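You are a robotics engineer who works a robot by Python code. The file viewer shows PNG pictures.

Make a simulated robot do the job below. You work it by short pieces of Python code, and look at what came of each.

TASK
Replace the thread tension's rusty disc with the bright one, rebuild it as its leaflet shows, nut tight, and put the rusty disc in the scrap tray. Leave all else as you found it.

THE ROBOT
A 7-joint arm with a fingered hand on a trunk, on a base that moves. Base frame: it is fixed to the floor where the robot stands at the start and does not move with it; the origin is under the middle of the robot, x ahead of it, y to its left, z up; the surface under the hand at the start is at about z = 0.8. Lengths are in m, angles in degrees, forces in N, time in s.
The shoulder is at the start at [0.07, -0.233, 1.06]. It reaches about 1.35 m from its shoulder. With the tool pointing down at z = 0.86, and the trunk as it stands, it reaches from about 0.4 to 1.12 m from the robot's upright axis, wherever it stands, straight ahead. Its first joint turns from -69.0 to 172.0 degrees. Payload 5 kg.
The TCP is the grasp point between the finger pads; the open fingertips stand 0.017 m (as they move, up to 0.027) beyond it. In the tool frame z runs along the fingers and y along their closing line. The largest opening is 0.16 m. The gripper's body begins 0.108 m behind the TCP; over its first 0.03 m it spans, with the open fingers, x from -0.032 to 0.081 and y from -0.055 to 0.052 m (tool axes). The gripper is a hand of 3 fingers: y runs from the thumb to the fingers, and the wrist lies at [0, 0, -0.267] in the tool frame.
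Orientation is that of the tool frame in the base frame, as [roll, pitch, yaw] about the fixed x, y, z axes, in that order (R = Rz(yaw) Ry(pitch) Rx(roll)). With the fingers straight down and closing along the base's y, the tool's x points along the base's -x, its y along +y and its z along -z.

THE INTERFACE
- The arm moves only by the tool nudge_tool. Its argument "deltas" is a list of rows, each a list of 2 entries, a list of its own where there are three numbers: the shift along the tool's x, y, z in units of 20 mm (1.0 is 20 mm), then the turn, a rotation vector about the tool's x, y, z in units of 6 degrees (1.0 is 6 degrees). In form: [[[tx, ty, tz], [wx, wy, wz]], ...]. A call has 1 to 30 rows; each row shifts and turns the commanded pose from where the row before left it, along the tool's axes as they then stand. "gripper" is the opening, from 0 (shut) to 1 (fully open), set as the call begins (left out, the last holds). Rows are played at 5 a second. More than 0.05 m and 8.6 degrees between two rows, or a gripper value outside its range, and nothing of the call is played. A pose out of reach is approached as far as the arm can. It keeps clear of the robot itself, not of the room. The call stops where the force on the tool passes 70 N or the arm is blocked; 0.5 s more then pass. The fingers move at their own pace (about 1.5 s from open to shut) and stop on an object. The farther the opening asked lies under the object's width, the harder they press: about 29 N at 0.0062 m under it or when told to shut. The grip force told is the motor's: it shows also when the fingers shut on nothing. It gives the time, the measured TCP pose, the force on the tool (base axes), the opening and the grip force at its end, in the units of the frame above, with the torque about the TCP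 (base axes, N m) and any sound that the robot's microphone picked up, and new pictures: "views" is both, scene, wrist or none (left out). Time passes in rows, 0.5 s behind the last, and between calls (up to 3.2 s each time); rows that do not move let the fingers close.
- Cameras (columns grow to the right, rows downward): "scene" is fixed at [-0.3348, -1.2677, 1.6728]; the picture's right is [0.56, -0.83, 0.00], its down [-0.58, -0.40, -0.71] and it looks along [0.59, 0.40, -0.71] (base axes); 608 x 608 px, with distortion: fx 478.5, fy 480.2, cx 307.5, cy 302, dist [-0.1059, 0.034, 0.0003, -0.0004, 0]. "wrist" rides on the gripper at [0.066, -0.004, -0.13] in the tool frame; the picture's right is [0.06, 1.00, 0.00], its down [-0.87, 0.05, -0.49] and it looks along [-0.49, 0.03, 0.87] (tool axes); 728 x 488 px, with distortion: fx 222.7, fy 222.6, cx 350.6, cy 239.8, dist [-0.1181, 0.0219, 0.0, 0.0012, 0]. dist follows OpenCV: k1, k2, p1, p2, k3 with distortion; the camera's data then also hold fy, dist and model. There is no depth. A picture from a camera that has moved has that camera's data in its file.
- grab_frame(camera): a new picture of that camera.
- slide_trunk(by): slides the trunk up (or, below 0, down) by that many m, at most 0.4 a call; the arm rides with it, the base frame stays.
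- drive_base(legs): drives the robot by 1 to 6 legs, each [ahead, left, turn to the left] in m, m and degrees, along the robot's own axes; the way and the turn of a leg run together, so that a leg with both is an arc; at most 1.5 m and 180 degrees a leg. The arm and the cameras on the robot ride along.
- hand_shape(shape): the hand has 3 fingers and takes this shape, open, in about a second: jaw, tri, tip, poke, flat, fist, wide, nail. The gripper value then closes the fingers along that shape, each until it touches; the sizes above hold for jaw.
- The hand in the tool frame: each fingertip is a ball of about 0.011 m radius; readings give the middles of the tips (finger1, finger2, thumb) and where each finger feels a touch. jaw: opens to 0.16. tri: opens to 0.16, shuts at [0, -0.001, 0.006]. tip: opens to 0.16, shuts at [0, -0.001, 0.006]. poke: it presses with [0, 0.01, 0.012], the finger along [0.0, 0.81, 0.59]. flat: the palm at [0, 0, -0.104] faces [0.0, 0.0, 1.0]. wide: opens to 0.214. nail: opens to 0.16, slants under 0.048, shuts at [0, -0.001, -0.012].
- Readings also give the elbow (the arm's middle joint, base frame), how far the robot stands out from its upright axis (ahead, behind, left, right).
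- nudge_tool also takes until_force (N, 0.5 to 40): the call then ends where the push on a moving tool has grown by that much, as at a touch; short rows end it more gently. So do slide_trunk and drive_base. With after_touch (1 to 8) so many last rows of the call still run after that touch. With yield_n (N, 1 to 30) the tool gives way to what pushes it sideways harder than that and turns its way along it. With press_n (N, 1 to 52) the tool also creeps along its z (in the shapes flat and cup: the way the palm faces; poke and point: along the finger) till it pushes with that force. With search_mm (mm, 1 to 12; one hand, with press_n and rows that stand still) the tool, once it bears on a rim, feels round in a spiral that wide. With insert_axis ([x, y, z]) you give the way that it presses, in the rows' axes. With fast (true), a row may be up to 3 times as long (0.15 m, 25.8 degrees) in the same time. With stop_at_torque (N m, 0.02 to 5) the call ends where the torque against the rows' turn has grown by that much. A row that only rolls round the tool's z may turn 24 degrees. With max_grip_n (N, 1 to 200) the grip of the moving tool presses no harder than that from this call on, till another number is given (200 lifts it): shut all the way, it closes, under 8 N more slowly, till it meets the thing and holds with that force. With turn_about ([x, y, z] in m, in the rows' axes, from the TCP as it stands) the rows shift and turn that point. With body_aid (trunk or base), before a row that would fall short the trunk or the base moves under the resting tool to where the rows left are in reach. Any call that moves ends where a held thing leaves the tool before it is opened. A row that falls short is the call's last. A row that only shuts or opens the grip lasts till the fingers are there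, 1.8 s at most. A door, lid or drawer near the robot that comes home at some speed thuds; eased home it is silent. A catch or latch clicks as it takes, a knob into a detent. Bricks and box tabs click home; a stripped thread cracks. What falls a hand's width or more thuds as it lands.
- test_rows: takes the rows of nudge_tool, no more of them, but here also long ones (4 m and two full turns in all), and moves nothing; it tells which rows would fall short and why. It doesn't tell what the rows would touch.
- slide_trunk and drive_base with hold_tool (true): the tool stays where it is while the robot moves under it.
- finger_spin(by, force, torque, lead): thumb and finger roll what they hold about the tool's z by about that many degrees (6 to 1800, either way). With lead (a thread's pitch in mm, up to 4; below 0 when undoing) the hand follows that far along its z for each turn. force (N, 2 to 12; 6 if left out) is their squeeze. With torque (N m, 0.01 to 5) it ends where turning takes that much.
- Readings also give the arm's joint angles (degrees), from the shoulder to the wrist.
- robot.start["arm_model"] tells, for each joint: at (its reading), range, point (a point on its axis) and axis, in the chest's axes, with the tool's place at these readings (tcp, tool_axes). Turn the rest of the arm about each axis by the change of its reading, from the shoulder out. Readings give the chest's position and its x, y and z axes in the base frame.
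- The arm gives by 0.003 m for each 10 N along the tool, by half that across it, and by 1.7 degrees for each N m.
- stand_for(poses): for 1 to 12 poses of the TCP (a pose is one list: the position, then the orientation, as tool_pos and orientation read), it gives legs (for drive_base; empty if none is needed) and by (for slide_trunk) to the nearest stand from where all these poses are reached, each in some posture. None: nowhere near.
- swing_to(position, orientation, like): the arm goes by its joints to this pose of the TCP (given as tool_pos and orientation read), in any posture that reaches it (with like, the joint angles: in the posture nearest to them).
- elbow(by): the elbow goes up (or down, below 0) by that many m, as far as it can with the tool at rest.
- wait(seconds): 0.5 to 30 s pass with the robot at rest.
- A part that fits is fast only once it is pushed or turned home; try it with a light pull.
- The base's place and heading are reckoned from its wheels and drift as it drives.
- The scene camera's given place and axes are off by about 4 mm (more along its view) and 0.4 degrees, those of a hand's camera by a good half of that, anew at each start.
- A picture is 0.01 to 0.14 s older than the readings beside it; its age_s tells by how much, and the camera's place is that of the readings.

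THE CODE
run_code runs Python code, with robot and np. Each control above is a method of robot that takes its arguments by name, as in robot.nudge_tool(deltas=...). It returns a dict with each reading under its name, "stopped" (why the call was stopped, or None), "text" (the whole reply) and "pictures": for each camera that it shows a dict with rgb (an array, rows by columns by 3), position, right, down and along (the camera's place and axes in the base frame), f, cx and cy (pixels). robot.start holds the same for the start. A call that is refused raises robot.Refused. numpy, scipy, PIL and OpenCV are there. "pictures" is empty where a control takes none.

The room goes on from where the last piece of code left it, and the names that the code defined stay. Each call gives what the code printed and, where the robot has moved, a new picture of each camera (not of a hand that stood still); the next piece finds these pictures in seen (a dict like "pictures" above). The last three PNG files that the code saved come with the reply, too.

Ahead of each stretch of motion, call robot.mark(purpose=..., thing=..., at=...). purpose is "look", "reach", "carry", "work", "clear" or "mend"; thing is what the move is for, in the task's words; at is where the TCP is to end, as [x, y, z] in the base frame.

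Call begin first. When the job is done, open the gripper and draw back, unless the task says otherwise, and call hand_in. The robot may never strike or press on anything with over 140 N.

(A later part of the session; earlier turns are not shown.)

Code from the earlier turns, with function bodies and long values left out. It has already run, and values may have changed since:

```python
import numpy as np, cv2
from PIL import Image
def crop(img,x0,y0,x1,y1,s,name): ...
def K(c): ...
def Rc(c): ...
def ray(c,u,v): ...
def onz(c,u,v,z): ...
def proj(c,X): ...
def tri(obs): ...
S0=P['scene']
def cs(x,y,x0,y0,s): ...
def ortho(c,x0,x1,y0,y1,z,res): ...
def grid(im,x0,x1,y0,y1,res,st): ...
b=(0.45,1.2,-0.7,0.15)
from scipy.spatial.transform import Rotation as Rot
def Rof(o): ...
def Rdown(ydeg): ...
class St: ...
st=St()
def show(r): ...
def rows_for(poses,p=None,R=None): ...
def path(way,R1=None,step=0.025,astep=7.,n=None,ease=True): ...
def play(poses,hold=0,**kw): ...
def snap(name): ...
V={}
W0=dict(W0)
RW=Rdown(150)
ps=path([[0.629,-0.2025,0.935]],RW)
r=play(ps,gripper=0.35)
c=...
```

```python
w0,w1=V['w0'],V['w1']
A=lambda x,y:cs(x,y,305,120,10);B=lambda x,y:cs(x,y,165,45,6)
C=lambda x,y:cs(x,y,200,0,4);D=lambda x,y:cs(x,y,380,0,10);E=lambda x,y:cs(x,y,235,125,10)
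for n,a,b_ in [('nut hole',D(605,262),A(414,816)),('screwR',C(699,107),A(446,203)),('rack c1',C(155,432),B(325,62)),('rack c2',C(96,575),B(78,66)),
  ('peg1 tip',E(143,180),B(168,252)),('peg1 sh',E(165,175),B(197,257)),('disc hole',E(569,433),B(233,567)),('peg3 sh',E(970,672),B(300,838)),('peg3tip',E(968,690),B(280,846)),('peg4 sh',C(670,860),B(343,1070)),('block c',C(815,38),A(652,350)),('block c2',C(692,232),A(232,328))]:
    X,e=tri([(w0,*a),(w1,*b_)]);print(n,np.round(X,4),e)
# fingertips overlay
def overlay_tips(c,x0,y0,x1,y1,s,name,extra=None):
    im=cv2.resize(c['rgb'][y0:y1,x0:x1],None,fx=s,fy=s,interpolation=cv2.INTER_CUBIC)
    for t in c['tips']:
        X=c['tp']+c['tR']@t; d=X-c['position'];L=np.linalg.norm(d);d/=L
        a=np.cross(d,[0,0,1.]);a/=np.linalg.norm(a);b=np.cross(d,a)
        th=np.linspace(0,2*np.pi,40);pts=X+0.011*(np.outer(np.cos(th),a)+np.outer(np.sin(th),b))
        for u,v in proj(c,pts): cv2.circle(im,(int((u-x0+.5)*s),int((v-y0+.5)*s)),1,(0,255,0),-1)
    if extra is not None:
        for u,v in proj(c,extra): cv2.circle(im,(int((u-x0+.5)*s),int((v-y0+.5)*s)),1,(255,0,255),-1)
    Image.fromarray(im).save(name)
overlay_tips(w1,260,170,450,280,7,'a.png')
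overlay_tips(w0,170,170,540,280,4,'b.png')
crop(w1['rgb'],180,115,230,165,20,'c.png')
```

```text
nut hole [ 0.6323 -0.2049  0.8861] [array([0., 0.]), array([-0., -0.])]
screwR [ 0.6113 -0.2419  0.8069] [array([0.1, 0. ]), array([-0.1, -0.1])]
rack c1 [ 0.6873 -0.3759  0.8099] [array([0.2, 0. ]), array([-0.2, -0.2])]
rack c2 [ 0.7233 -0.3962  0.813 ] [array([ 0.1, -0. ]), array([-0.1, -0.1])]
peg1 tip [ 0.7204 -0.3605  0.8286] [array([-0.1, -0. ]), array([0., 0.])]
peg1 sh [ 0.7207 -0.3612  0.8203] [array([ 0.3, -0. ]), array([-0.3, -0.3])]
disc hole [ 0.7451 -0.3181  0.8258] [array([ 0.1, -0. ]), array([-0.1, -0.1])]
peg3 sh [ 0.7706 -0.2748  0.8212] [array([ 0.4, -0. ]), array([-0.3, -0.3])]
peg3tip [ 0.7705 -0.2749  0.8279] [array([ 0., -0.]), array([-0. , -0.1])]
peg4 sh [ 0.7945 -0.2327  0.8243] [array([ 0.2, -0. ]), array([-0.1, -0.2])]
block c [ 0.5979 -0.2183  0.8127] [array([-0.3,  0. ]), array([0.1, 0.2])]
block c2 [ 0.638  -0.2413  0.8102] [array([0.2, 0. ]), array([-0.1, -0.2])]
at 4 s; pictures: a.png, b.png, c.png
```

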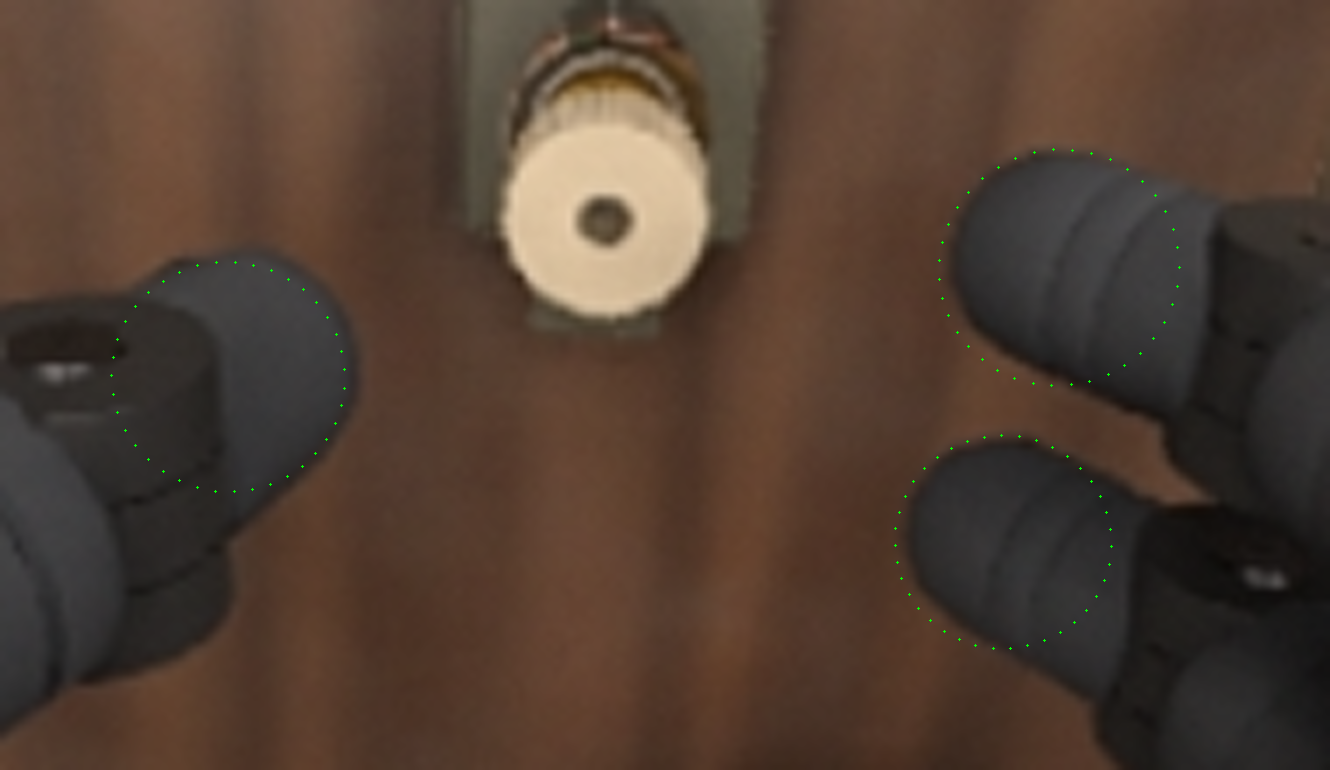

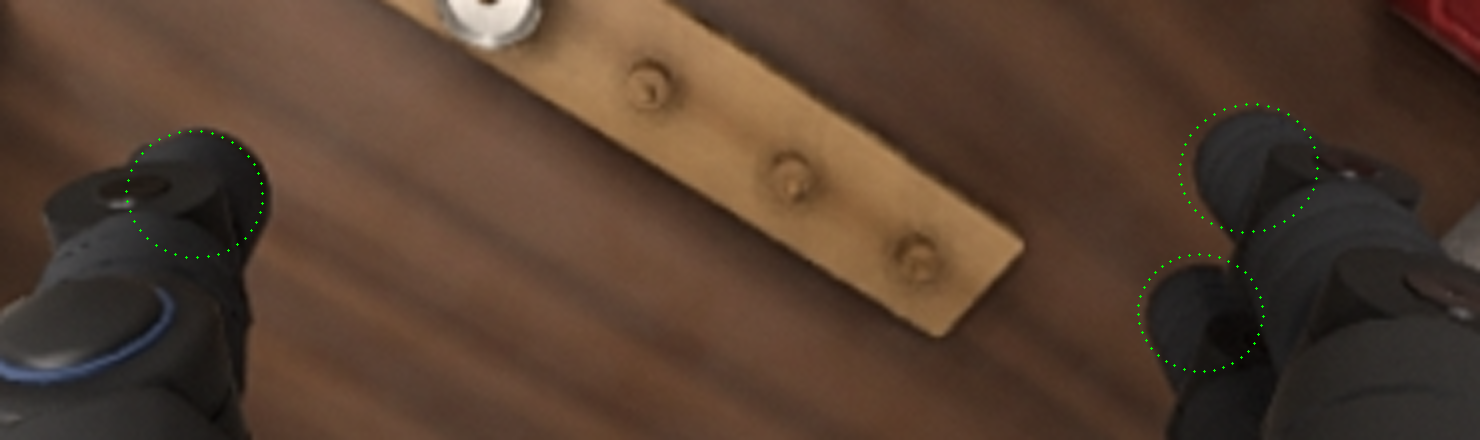

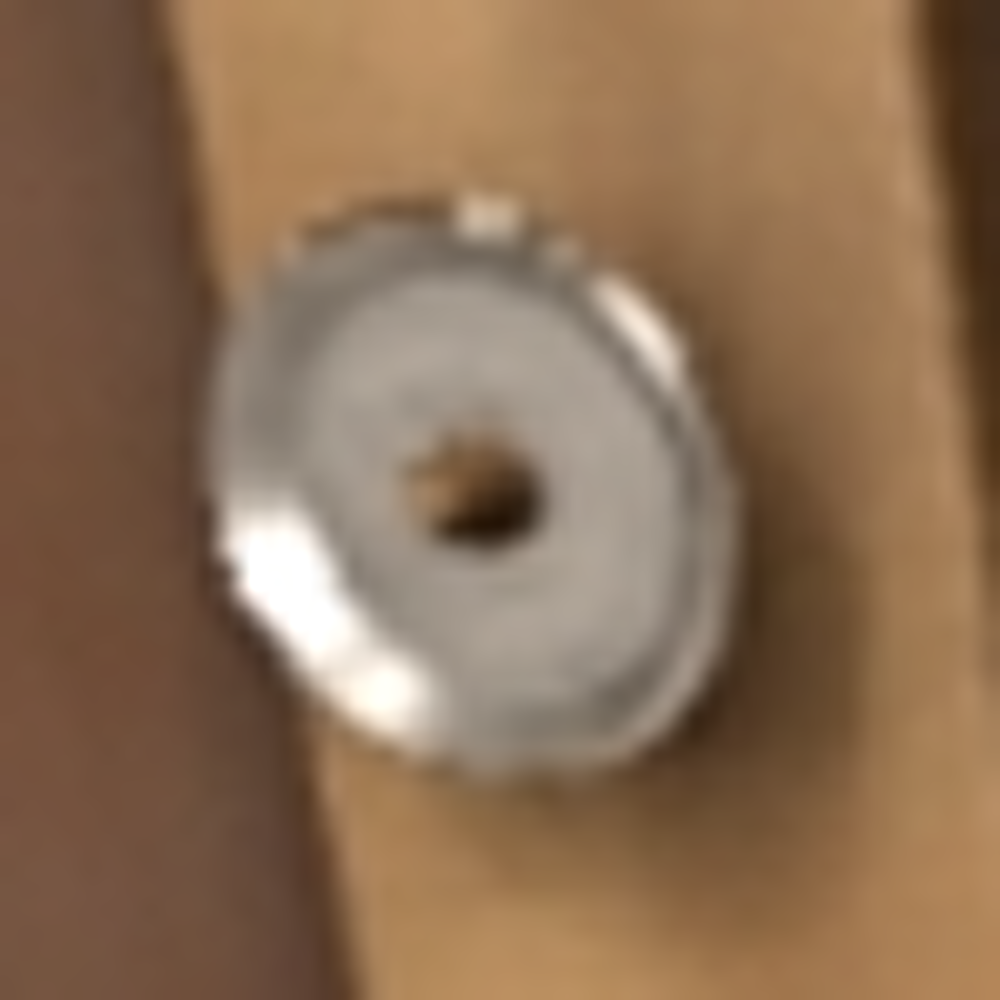

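```python
def circ(x,y,z,r,n=48):
    th=np.linspace(0,2*np.pi,n,endpoint=False);return np.stack([x+r*np.cos(th),y+r*np.sin(th),np.full(n,z)],1)
def view(c,ctr,half=40,s=10,extra=(),tips=False,gamma=1.0):
    u,v=proj(c,ctr)[0] if len(ctr)==3 else ctr
    x0,y0=int(round(u))-half,int(round(v))-half
    img=cv2.copyMakeBorder(c['rgb'],200,200,200,200,cv2.BORDER_CONSTANT)[y0+200:y0+200+2*half,x0+200:x0+200+2*half]
    if gamma!=1: img=(255*(img/255.)**gamma).astype(np.uint8)
    im=cv2.resize(img,None,fx=s,fy=s,interpolation=cv2.INTER_CUBIC)
    cols=[(0,255,0),(255,0,255),(0,255,255),(255,255,0),(255,0,0),(80,80,255)]
    for i,e in enumerate(extra):
        for u,v in proj(c,e): cv2.circle(im,(int((u-x0+.5)*s),int((v-y0+.5)*s)),1,cols[i%6],-1)
    print('view origin',x0,y0,'scale',s)
    return im
def save(name,*ims): Image.fromarray(np.concatenate(ims,1)).save(name)
U=np.array([0.6323,-0.2049])
ex=[circ(*U,0.886,0.0125),circ(*U,0.872,0.0125),circ(*U,0.848,0.015),circ(*U,0.856,0.011)]
save('a.png',view(w0,[*U,0.865],40,10,ex),view(w1,[*U,0.865],40,10,ex))
save('b.png',view(seen['scene'],[*U,0.84],25,20,gamma=0.7))
```

```text
view origin 390 -4 scale 10
view origin 306 153 scale 10
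view origin 182 157 scale 20
at 4 s; pictures: a.png, b.png
```

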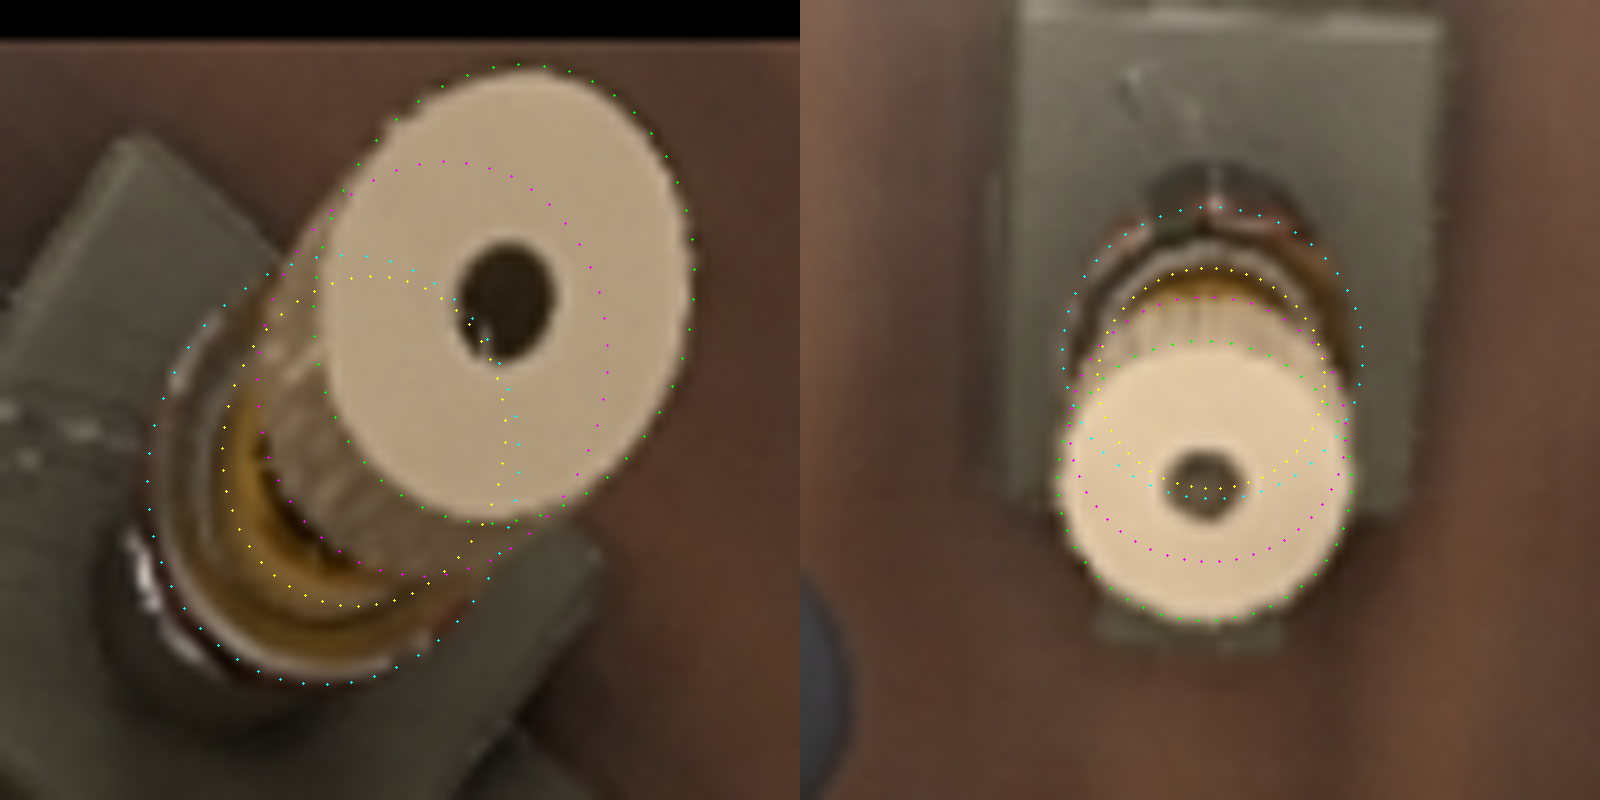

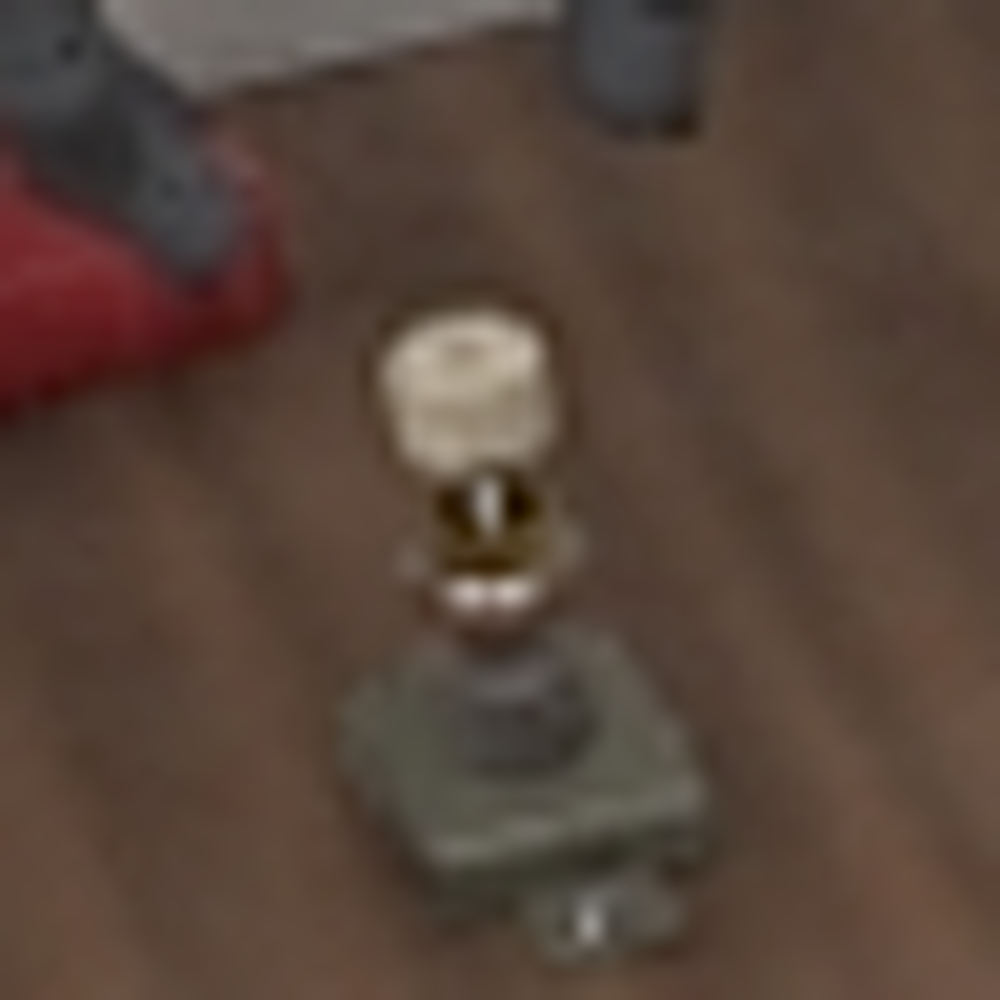

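```python
def handeye():
    ts=[c['tR'].T@(c['position']-c['tp']) for c in V.values()]
    Rs=Rot.from_matrix([c['tR'].T@Rc(c) for c in V.values()]).mean().as_matrix()
    return np.mean(ts,0),Rs
def toolpose(c):
    t,Rs=handeye();R=Rot.from_matrix(Rc(c)@Rs.T).as_matrix();return c['position']-R@t,R
YT=RW[:,1];XT=RW[:,0]
def tcp_for(xy,z,dy=0.0015,dx=0.): return np.array([xy[0],xy[1],z])-dy*YT-dx*XT
g=tcp_for(U,0.885)
robot.mark(purpose='reach',thing='the thread tension\'s nut',at=list(g))
r=play(path([g],step=0.014),gripper=0.27)
c=snap('w2');print(toolpose(c),handeye()[0])
overlay_tips(c,280,170,430,290,8,'a.png',np.vstack([circ(*U,0.886,0.0125),circ(*U,0.872,0.0125)]))
```

```text
{'stopped': None, 'clock': 5.7, 'tool_pos': [0.6326, -0.2043, 0.8861], 'orientation': [-179.8, 0.0, -119.8], 'ft_force': [-0.4, 0.1, 0.4], 'wrist_torque': [0.0, -0.02, 0.02], 'finger_gap': 0.0433, 'gripper_force': 0.0, 'fingertips': [[0.0151, 0.0327, 0.0061], [-0.0152, 0.0318, 0.0056], [-0.0001, -0.0336, 0.0048]]}
    joint angles: [135.4, 38.1, -125.3, 123.1, -67.6, 25.9, 19.1]
    joints allow a turn about the tool's z of: [150.0, -190.0]
   cmd [ 0.6336 -0.2056  0.885 ] err mm [-1.   1.3  1.1]
(array([ 0.63290792, -0.20342594,  0.88658612]), array([[-4.98013166e-01, -8.67166168e-01,  2.39251249e-03],
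       [-8.67169448e-01,  4.98010656e-01, -1.59235083e-03],
       [ 1.89336047e-04, -2.86772541e-03, -9.99995870e-01]])) [ 0.0652038  -0.00389498 -0.1308909 ]
at 6 s; pictures: scene, wrist, a.png
```

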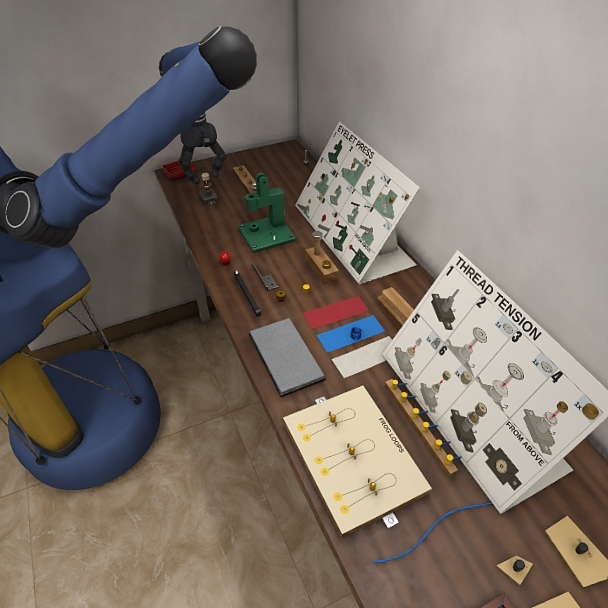

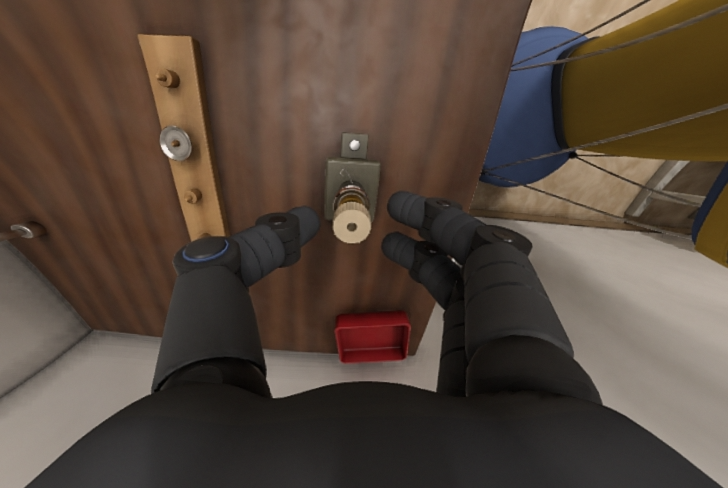

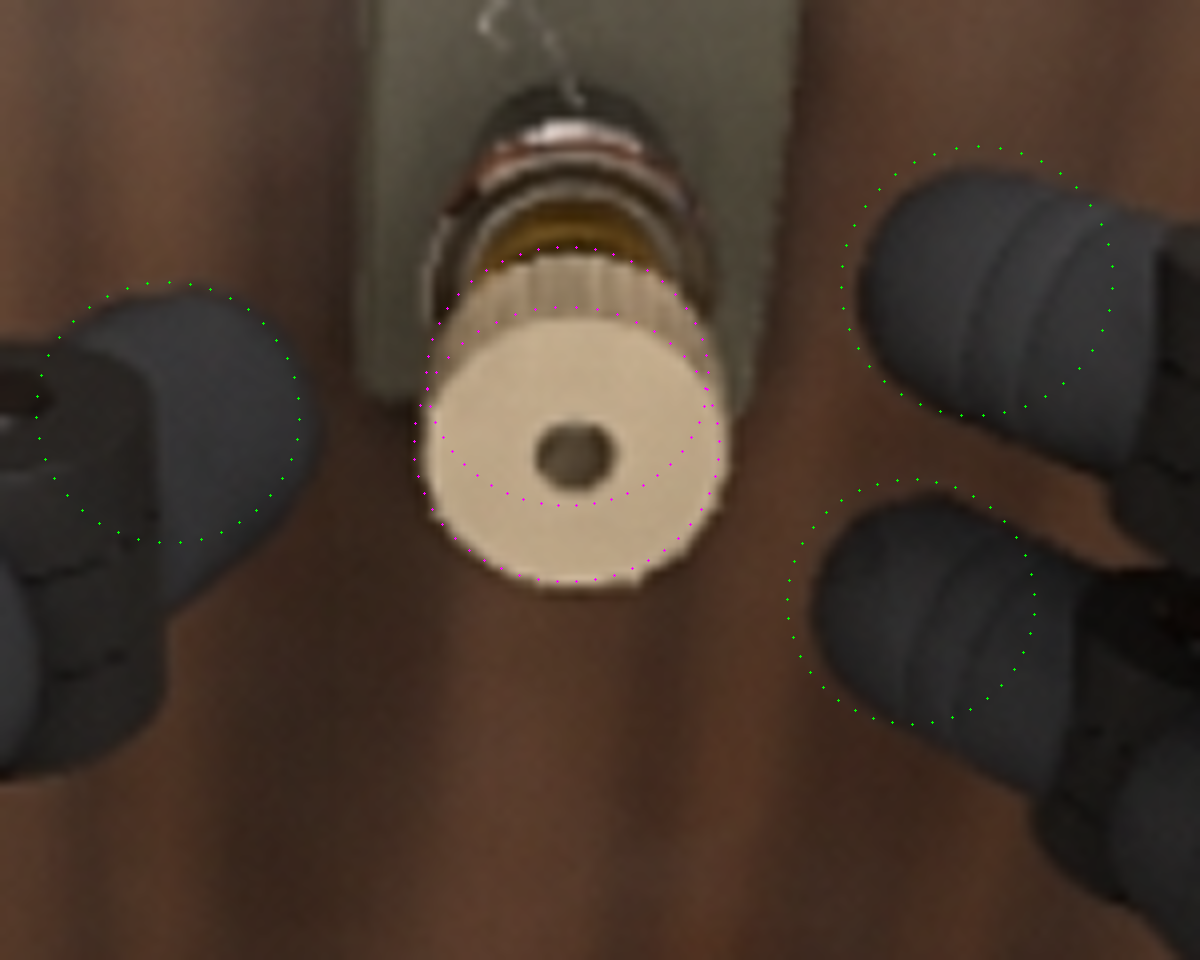

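```python
def rel(dx=0,dy=0,dz=0,n=1):
    # shift in tool axes (m)
    d=st.R@np.array([dx,dy,dz]); return [(st.p+d*(i+1)/n,st.R) for i in range(n)]
robot.mark(purpose='work',thing='unscrew the thread tension\'s nut',at=[0.6338,-0.2055,0.89])
r=play(rel(0.001,-0.002,0.001),gripper=0.19)
c=snap('w3');print(toolpose(c)[0])
r=robot.finger_spin(by=-720,force=8,lead=-1.0);show(r)
c=snap('w4');print(toolpose(c)[0])
save('a.png',view(V['w3'],[352,220],55,7),view(V['w4'],[352,220],55,7))
```

```text
{'stopped': None, 'clock': 6.4, 'tool_pos': [0.6342, -0.2061, 0.8863], 'orientation': [-179.8, 0.0, -119.8], 'ft_force': [0.4, 0.3, 1.1], 'wrist_torque': [0.02, -0.02, 0.01], 'finger_gap': 0.0333, 'gripper_force': 7.7, 'fingertips': [[0.0143, 0.026, 0.0063], [-0.0156, 0.0262, 0.0063], [0.0004, -0.0272, 0.0038]]}
    joint angles: [135.4, 38.3, -125.4, 123.0, -67.6, 25.9, 18.8]
    joints allow a turn about the tool's z of: [150.0, -190.0]
   cmd [ 0.6348 -0.2075  0.884 ] err mm [-0.6  1.4  2.3]
[ 0.63374313 -0.20637628  0.88520127]
{'stopped': None, 'clock': 67.7, 'tool_pos': [0.632, -0.2058, 0.8888], 'orientation': [-179.1, 0.4, -119.8], 'ft_force': [-0.9, -1.0, 0.9], 'wrist_torque': [0.0, 0.01, -0.01], 'finger_gap': 0.0234, 'gripper_force': 0.0, 'fingertips': [[0.0148, 0.0225, 0.0063], [-0.0149, 0.0232, 0.0076], [-0.0001, -0.024, 0.0042]]}
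    mean force: [-0.65, -0.08, -0.1]
    joint angles: [121.4, 43.4, -105.1, 122.5, -83.9, 21.5, 17.1]
    fingers rolled: -720.0
    strokes: 6
[ 0.63240782 -0.20586649  0.88749457]
view origin 297 165 scale 7
view origin 297 165 scale 7
at 68 s; pictures: scene, wrist, a.png
```

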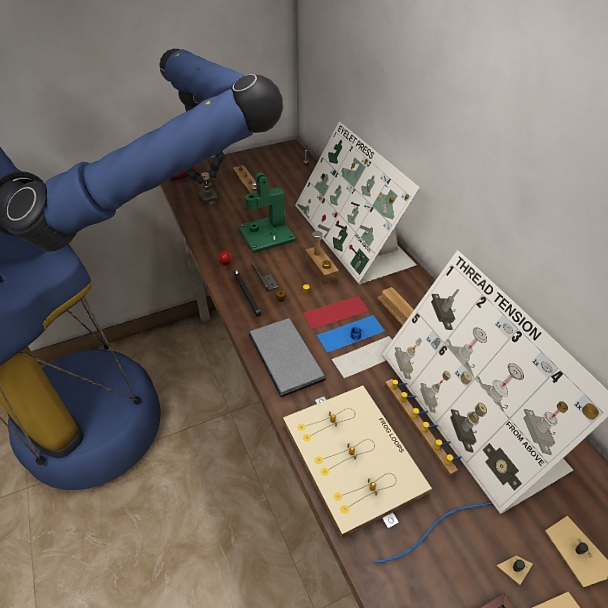

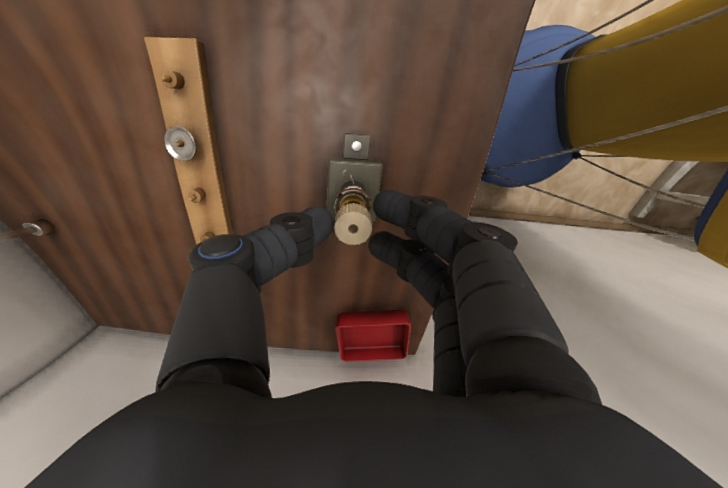

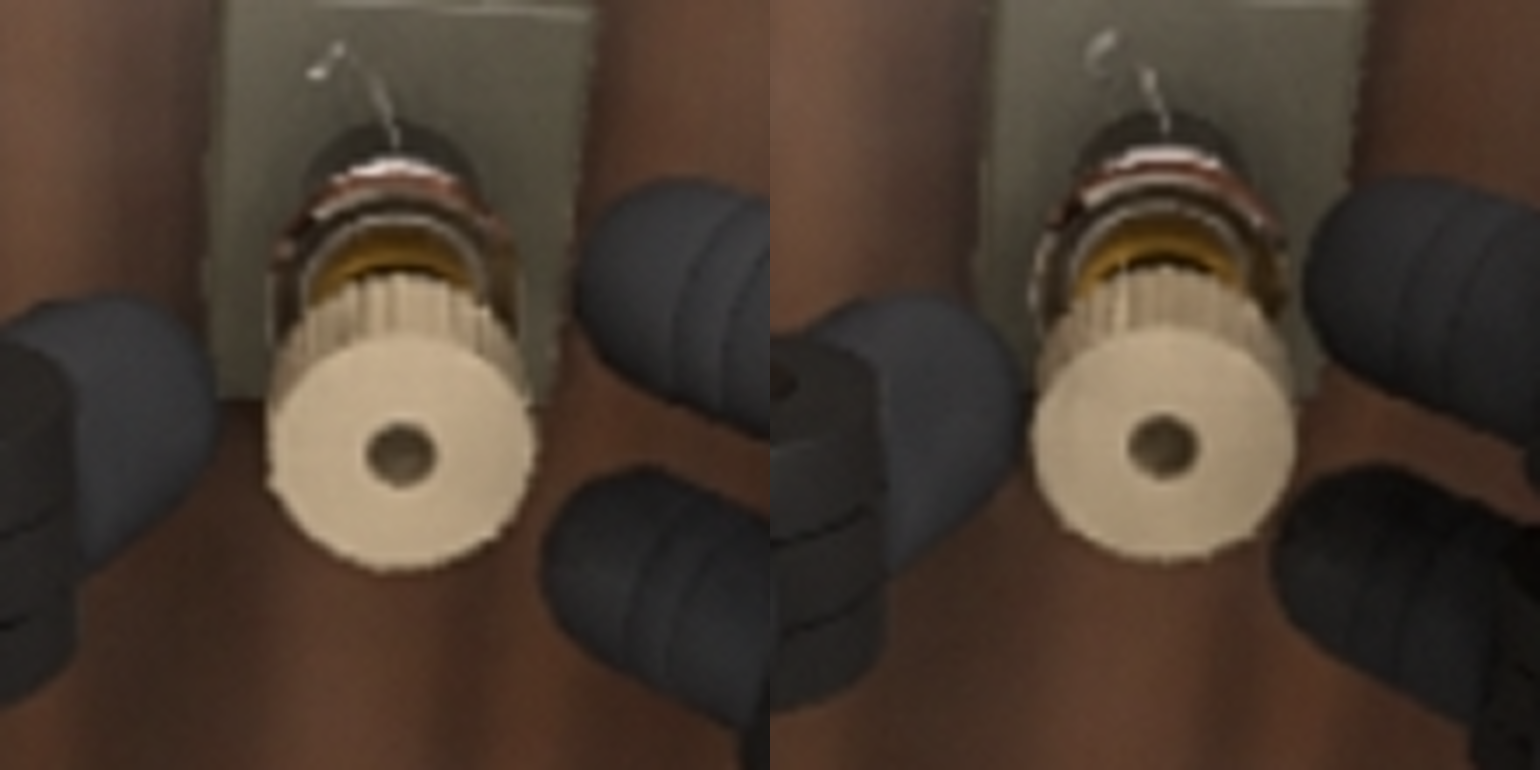

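```python
for k in V:
    c=V[k];p,R=toolpose(c);print(k,np.round(p,4),c['tp'],np.round(Rot.from_matrix(R).as_euler('xyz',degrees=True),2),np.round(Rot.from_matrix(c['tR']).as_euler('xyz',degrees=True),2))
from scipy import ndimage as ndi, optimize as opt
def blob(c,uv,rad,dark=True,frac=0.5):
    g=c['rgb'].astype(float).mean(2);u,v=uv
    for it in range(4):
        s=8;xs=np.arange(-rad,rad+1e-6,1/s);X,Y=np.meshgrid(xs,xs);m=X**2+Y**2<=rad**2
        I=ndi.map_coordinates(g,[v+Y,u+X],order=3)
        ring=m&(X**2+Y**2>(rad*.85)**2);bg=np.median(I[ring]);core=np.median(I[X**2+Y**2<(rad*.35)**2])
        w=((I-bg)/(core-bg)>frac)&m
        u,v=u+X[w].mean(),v+Y[w].mean()
    return np.array([u,v])
F={}
for k in ['w0','w0b','w1','w2','w3','w4']:
    c=V[k]
    F[k]=dict(screw=blob(c,proj(c,[0.6113,-0.2419,0.8069])[0],6.5),hole=blob(c,proj(c,[*U,0.886+(0.002 if k=='w4' else 0)])[0],9))
    print(k,F[k],np.round(onz(c,*F[k]['screw'],0.8069),4),np.round(onz(c,*F[k]['hole'],0.886),4))
for n in ['screw','hole']:
    print(tri([(V[k],*F[k][n]) for k in ['w0','w0b','w1','w2','w3']]))
```

```text
w0 [ 0.7595 -0.2546  0.9338] [ 0.7597 -0.2548  0.9329] [ 1.7998e+02 -4.0000e-02 -1.7992e+02] [ 1.799e+02 -1.000e-01 -1.799e+02]
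w0b [ 0.7598 -0.2547  0.934 ] [ 0.76   -0.2549  0.9331] [ 1.7993e+02 -1.0000e-01 -1.7992e+02] [ 1.798e+02 -1.000e-01 -1.799e+02]
w1 [ 0.6294 -0.2018  0.9358] [ 0.6291 -0.2013  0.9365] [-1.7983e+02 -3.0000e-02 -1.2035e+02] [-179.8    0.  -120.4]
w2 [ 0.6329 -0.2033  0.8871] [ 0.6326 -0.2043  0.8861] [-179.79   -0.   -119.89] [-179.8    0.  -119.8]
w3 [ 0.6337 -0.2064  0.8855] [ 0.6342 -0.2061  0.8863] [-1.7983e+02  3.0000e-02 -1.1977e+02] [-179.8    0.  -119.8]
w4 [ 0.6324 -0.2059  0.8875] [ 0.632  -0.2058  0.8888] [-179.27    0.34 -119.75] [-179.1    0.4 -119.8]
w0 {'screw': array([374.04851749,  26.11843188]), 'hole': array([440.03577038,  25.76883414])} [ 0.6111 -0.2424  0.8069] [ 0.6323 -0.2049  0.886 ]
w0b {'screw': array([373.82395361,  25.82740862]), 'hole': array([439.94221286,  25.41299518])} [ 0.611  -0.2426  0.8069] [ 0.6323 -0.2049  0.886 ]
w1 {'screw': array([348.84421112, 139.52526247]), 'hole': array([345.97846954, 201.11267953])} [ 0.6114 -0.2423  0.8069] [ 0.6323 -0.2048  0.886 ]
w2 {'screw': array([353.7569656 , 143.73844534]), 'hole': array([351.48379933, 226.62610663])} [ 0.6109 -0.2421  0.8069] [ 0.6319 -0.204   0.886 ]
w3 {'screw': array([355.47522627, 145.98758243]), 'hole': array([353.89098637, 229.47922803])} [ 0.611  -0.2429  0.8069] [ 0.6318 -0.2052  0.886 ]
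w4 {'screw': array([355.74239542, 144.65898402]), 'hole': array([352.87013285, 228.35682577])} [ 0.61   -0.2431  0.8069] [ 0.6312 -0.2048  0.886 ]
(array([ 0.61110489, -0.24246232,  0.80700912]), [array([-0.1, -0.1]), array([0.1, 0.1]), array([ 0.2, -0.3]), array([-0.4, -0.2]), array([0.1, 0.5])])
(array([ 0.63210281, -0.20458473,  0.88555348]), [array([ 0.2, -0.1]), array([ 0.2, -0. ]), array([ 0.4, -0.1]), array([-0.7, -0.9]), array([-0.1,  0.6])])
at 68 s; pictures: none, as the robot has not moved
```

```python
r=robot.finger_spin(by=-1440,force=6,lead=-1.0);show(r)
c=snap('w5');print(toolpose(c)[0])
save('a.png',view(V['w4'],[352,220],55,7),view(V['w5'],[352,220],55,7))
```

```text
{'stopped': 'it has come off its thread and is still held', 'clock': 127.1, 'tool_pos': [0.631, -0.2052, 0.8974], 'orientation': [179.6, -0.4, 51.0], 'ft_force': [0.7, 0.9, -0.4], 'wrist_torque': [0.02, 0.0, -0.02], 'finger_gap': 0.0146, 'gripper_force': 5.6, 'fingertips': [[0.0154, 0.0152, 0.0073], [-0.0151, 0.0151, 0.0068], [0.0007, -0.0224, 0.0049]]}
    touch: [[0.0072, 0.0095, 0.0054], [-0.0087, 0.01, 0.0061], [-0.0009, -0.012, 0.0058]]
    joint angles: [126.5, 42.3, -110.9, 122.4, -79.7, 23.9, -153.5]
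    fingers rolled: -890.0
    strokes: 6
    stopped: it has come off its thread and is still held
[ 0.63205019 -0.20445299  0.89682973]
view origin 297 165 scale 7
view origin 297 165 scale 7
at 127 s; pictures: scene, wrist, a.png
```

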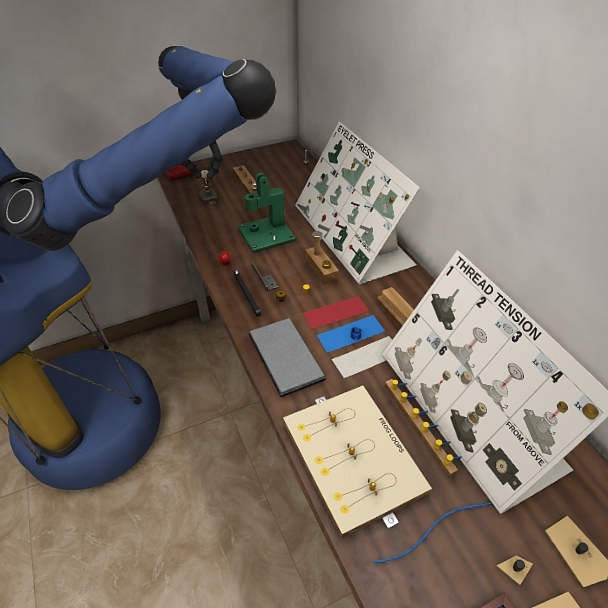

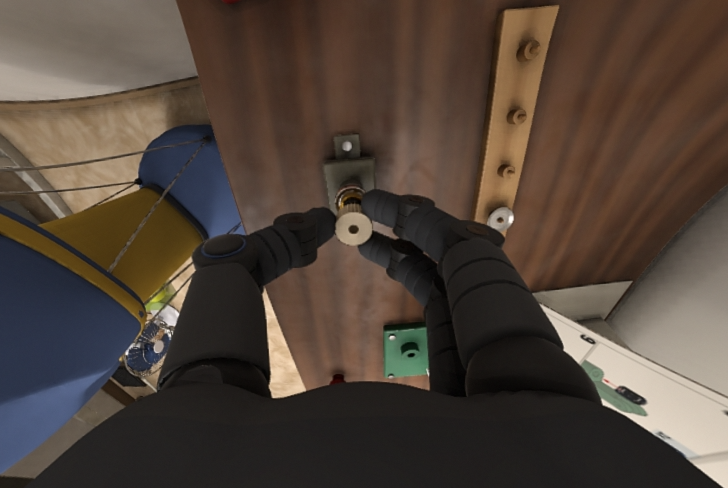

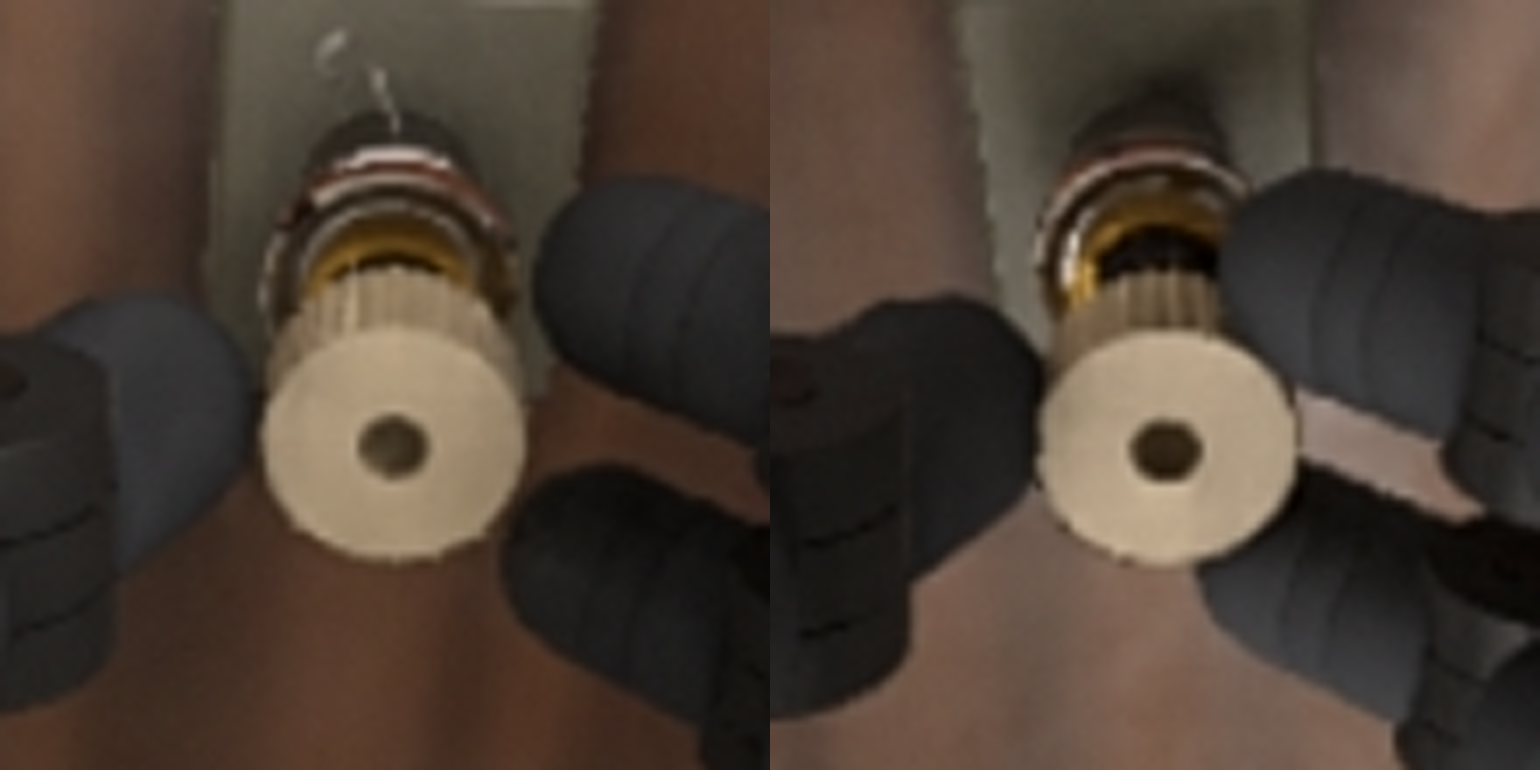

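```python
w5=V['w5']
crop(w5['rgb'],470,0,570,240,5,'a.png')
crop(V['w4']['rgb'],135,25,235,245,5,'b.png')
crop(w5['rgb'],310,120,395,255,8,'c.png')
```

```text
at 127 s; pictures: a.png, b.png, c.png
```

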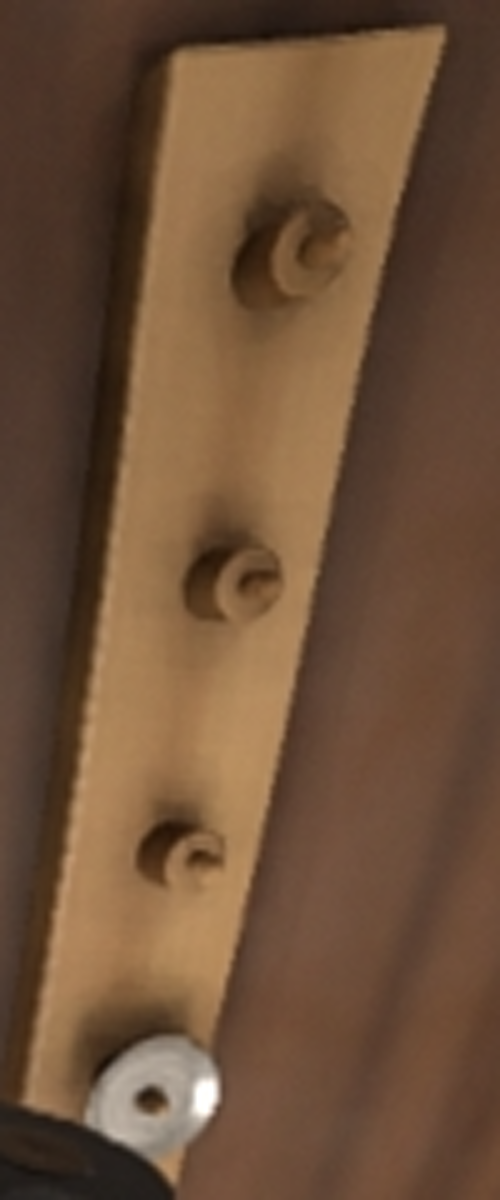

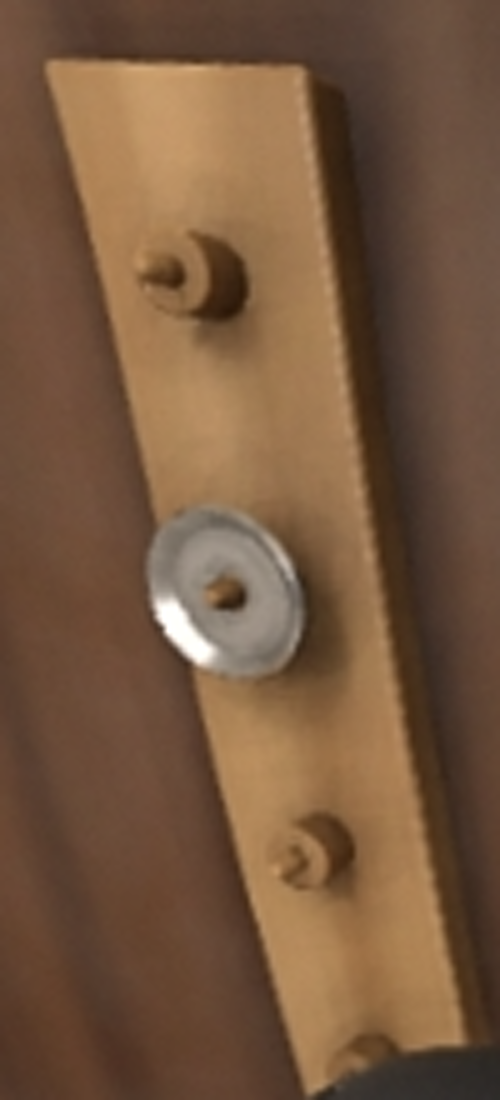

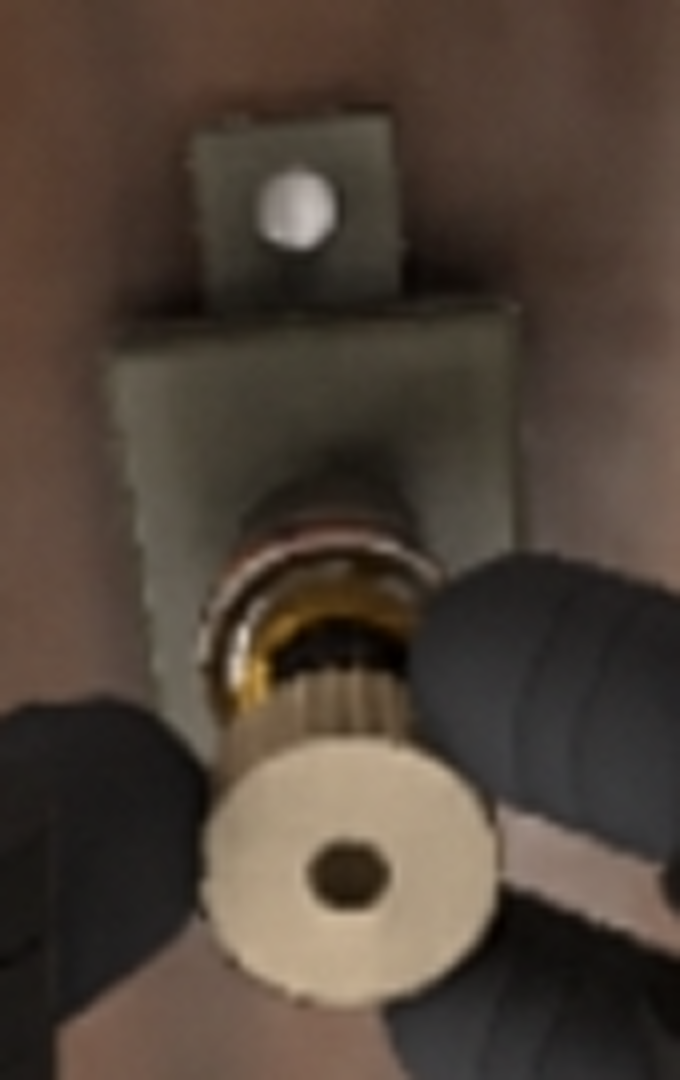

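```python
def fproj(c,X):
    q=(np.atleast_2d(X)-c['position'])@Rc(c); x=q[:,0]/q[:,2];y=q[:,1]/q[:,2];r2=x*x+y*y
    k1,k2,p1,p2,k3=c['dist'];g=1+k1*r2+k2*r2*r2
    return np.stack([(x*g+2*p1*x*y+p2*(r2+2*x*x))*c['f']+c['cx'],(y*g+p1*(r2+2*y*y)+2*p2*x*y)*c['fy']+c['cy']],1)
def adj(c,m,d=np.zeros(6)):
    # m: mount error (camera axes: 3 shifts, 3 turns), d: this view's error (base axes)
    R=Rc(c);U_,_,Vt=np.linalg.svd(R);R=U_@Vt
    p=c['position']+R@m[:3]+d[:3];R=Rot.from_rotvec(d[3:]).as_matrix()@R@Rot.from_rotvec(m[3:]).as_matrix()
    o=dict(c);o['position']=p;o['right'],o['down'],o['along']=R.T;return o
def rack_pts(k):
    x,y,a,hl,hw,z=k;e=np.array([np.cos(a),np.sin(a),0]);n=np.array([np.sin(a),-np.cos(a),0]);o=np.array([x,y,z])
    P_=[];N=[]
    for s in np.linspace(-.95,.95,40):
        for g in(1,-1):P_.append(o+s*hl*e+g*hw*n);N.append(g*n)
    for s in np.linspace(-.8,.8,10):
        for g in(1,-1):P_.append(o+g*hl*e+s*hw*n);N.append(g*e)
    return np.array(P_),np.array(N)
def find_edges(c,P_,N,rng=3.,thr=8,chan=0,sign=-1):
    g=c['rgb'][...,chan].astype(float) if chan is not None else c['rgb'].astype(float).mean(2)
    uv=fproj(c,P_);T=np.cross(N,[0,0,1.]);t=fproj(c,P_+1e-4*T)-uv;t/=np.linalg.norm(t,axis=1)[:,None]
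    n=np.stack([t[:,1],-t[:,0]],1);n*=np.sign(np.sum(n*(fproj(c,P_+1e-4*N)-uv),1))[:,None]
    s=np.arange(-rng,rng+.01,.1);out=[]
    for i in range(len(uv)):
        if not(4<uv[i,0]<723 and 4<uv[i,1]<483): continue
        I=0
        for w in(-1,0,1):
            q=uv[i]+np.outer(s,n[i])+w*t[i];I=I+ndi.map_coordinates(g,[q[:,1],q[:,0]],order=1)/3
        d=ndi.gaussian_filter1d(I,6,order=1,mode='nearest')*10
        d=np.abs(d) if sign==0 else d*sign
        j=d.argmax()
        if d[j]>thr and 3<j<len(s)-4: out.append((i,uv[i]+s[j]*n[i],n[i],I[max(j-12,0)]))
    return out
def rack_edges(c,k,rng):
    P_,N=rack_pts(k);o=find_edges(c,P_,N,rng);o=[e for e in o if e[3]>110]
    return np.array([e[0] for e in o],int),np.array([e[1] for e in o]).reshape(-1,2),np.array([e[2] for e in o]).reshape(-1,2)
G=lambda x,y:cs(x,y,470,0,5);H4=lambda x,y:cs(x,y,135,25,5)
OBS={k:{} for k in V}
for k in F: OBS[k]['sR']=F[k]['screw']
for k in ['w0','w0b','w1','w2','w3']: OBS[k]['nut']=F[k]['hole']
for k in ['w0','w0b']: OBS[k]['sL']=blob(V[k],C(966,340),6.5)
OBS['w5']['sL']=blob(w5,cs(297,208,310,120,8),7)
PT={'sR':np.array([0.6111,-0.2424,0.807]),'sL':np.array([0.653,-0.167,0.807]),'nut':np.array([*U,0.886])}
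RK=np.array([0.7705,-0.275,np.radians(60),0.128,0.02,0.811]);M=np.zeros(6);DV={k:np.zeros(6) for k in V}
def bundle(keys,its=(4,2.5,1.5)):
    global RK,M
    names=list(PT)
    for rng in its:
        Ed={k:rack_edges(adj(V[k],M,DV[k]),RK,rng) for k in keys}
        def unpack(x): return x[:6],x[6:12],{n:x[12+3*i:15+3*i] for i,n in enumerate(names)},{k:x[12+3*len(names)+6*i:18+3*len(names)+6*i] for i,k in enumerate(keys)}
        def res(x):
            m,rk,pt,dv=unpack(x);r=[m[:3]/0.002,m[3:]/np.radians(.25)];P_,_=rack_pts(rk)
            for k in keys:
                c=adj(V[k],m,dv[k]);r+=[dv[k][:3]/0.0004,dv[k][3:]/np.radians(.06)]
                i,uv,n=Ed[k]
                if len(i): r.append(np.sum((fproj(c,P_[i])-uv)*n,1)/0.6)
                for nme,o in OBS.get(k,{}).items(): r.append((fproj(c,pt[nme])[0]-o)/0.2)
            return np.concatenate(r)
        x0=np.r_[M,RK,np.concatenate([PT[n] for n in names]),np.concatenate([DV[k] for k in keys])]
        s=opt.least_squares(res,x0,loss='soft_l1',x_scale=1e-3)
        M,RK,pt,dv=unpack(s.x);PT.update(pt);DV.update(dv)
    print('cost',s.cost,'mount mm/deg',np.round(M[:3]*1e3,2),np.round(np.degrees(M[3:]),2),'rack',np.round(RK,4),np.degrees(RK[2]))
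    print({n:np.round(p,4) for n,p in PT.items()})
    for k in keys: print(k,len(Ed[k][0]),np.round(DV[k][:3]*1e3,2),np.round(np.degrees(DV[k][3:]),2))
bundle(list(V))
CA=lambda k:adj(V[k],M,DV[k])
for n,obs in [('p1tip',[('w0',E(143,180)),('w1',B(168,252)),('w4',H4(146,268))]),('p1sh',[('w0',E(165,175)),('w1',B(197,257)),('w4',H4(176,273))]),
  ('disc',[('w0',E(569,433)),('w1',B(233,567)),('w4',H4(228,594)),('w5',G(150,1098))]),('p3sh',[('w0',E(970,672)),('w1',B(300,838)),('w4',H4(301,857)),('w5',G(193,860))]),
  ('p4sh',[('w0',C(670,860)),('w1',B(343,1070)),('w5',G(249,584))]),('p5sh',[('w0',C(797,940)),('w5',G(313,249))])]:
    X,e=tri([(CA(k),*o) for k,o in obs]);print(n,np.round(X,4),e)
```

```text
cost 32.796845076190536 mount mm/deg [-1.14  0.78  0.53] [0.13 0.2  0.25] rack [ 0.7715 -0.2755  1.0377  0.1298  0.0217  0.8099] 59.45364851792112
{'sR': array([ 0.6111, -0.2421,  0.8057]), 'sL': array([ 0.6543, -0.1689,  0.8056]), 'nut': array([ 0.6326, -0.2044,  0.8851])}
w0 100 [ 0.05  0.02 -0.06] [ 0.01 -0.01 -0.02]
w0b 100 [ 0.02  0.03 -0.13] [ 0.01 -0.01 -0.02]
w1 71 [-0.26 -0.11  0.11] [-0.03  0.01  0.03]
w2 63 [ 0.07 -0.39 -1.13] [-0.01  0.02  0.01]
w3 63 [-0.23  0.06  0.33] [-0.01  0.03 -0.07]
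w4 64 [0.59 0.35 0.74] [ 0.   -0.04  0.02]
w5 69 [-0.06  0.02 -0.16] [-0.02  0.02  0.03]
p1tip [ 0.7208 -0.3612  0.8262] [array([-0.2,  0. ]), array([0.2, 0.1]), array([-0. ,  0.1])]
p1sh [ 0.7209 -0.3616  0.8188] [array([ 0.1, -0.1]), array([-0.4, -0.2]), array([0.4, 0.1])]
disc [ 0.7464 -0.3186  0.8222] [array([0.2, 0.3]), array([0.1, 0.1]), array([ 0.1, -0.2]), array([0. , 0.3])]
p3sh [ 0.7714 -0.275   0.8194] [array([0.2, 0. ]), array([-0.6, -0.1]), array([0.2, 0.1]), array([-0.4,  0.1])]
p4sh [ 0.7969 -0.2324  0.8201] [array([0.2, 0.2]), array([-0.2, -0. ]), array([-0.4,  0.2])]
p5sh [ 0.8223 -0.1897  0.8199] [array([0.3, 0.8]), array([-1.3,  1.3])]
at 127 s; pictures: none, as the robot has not moved
```

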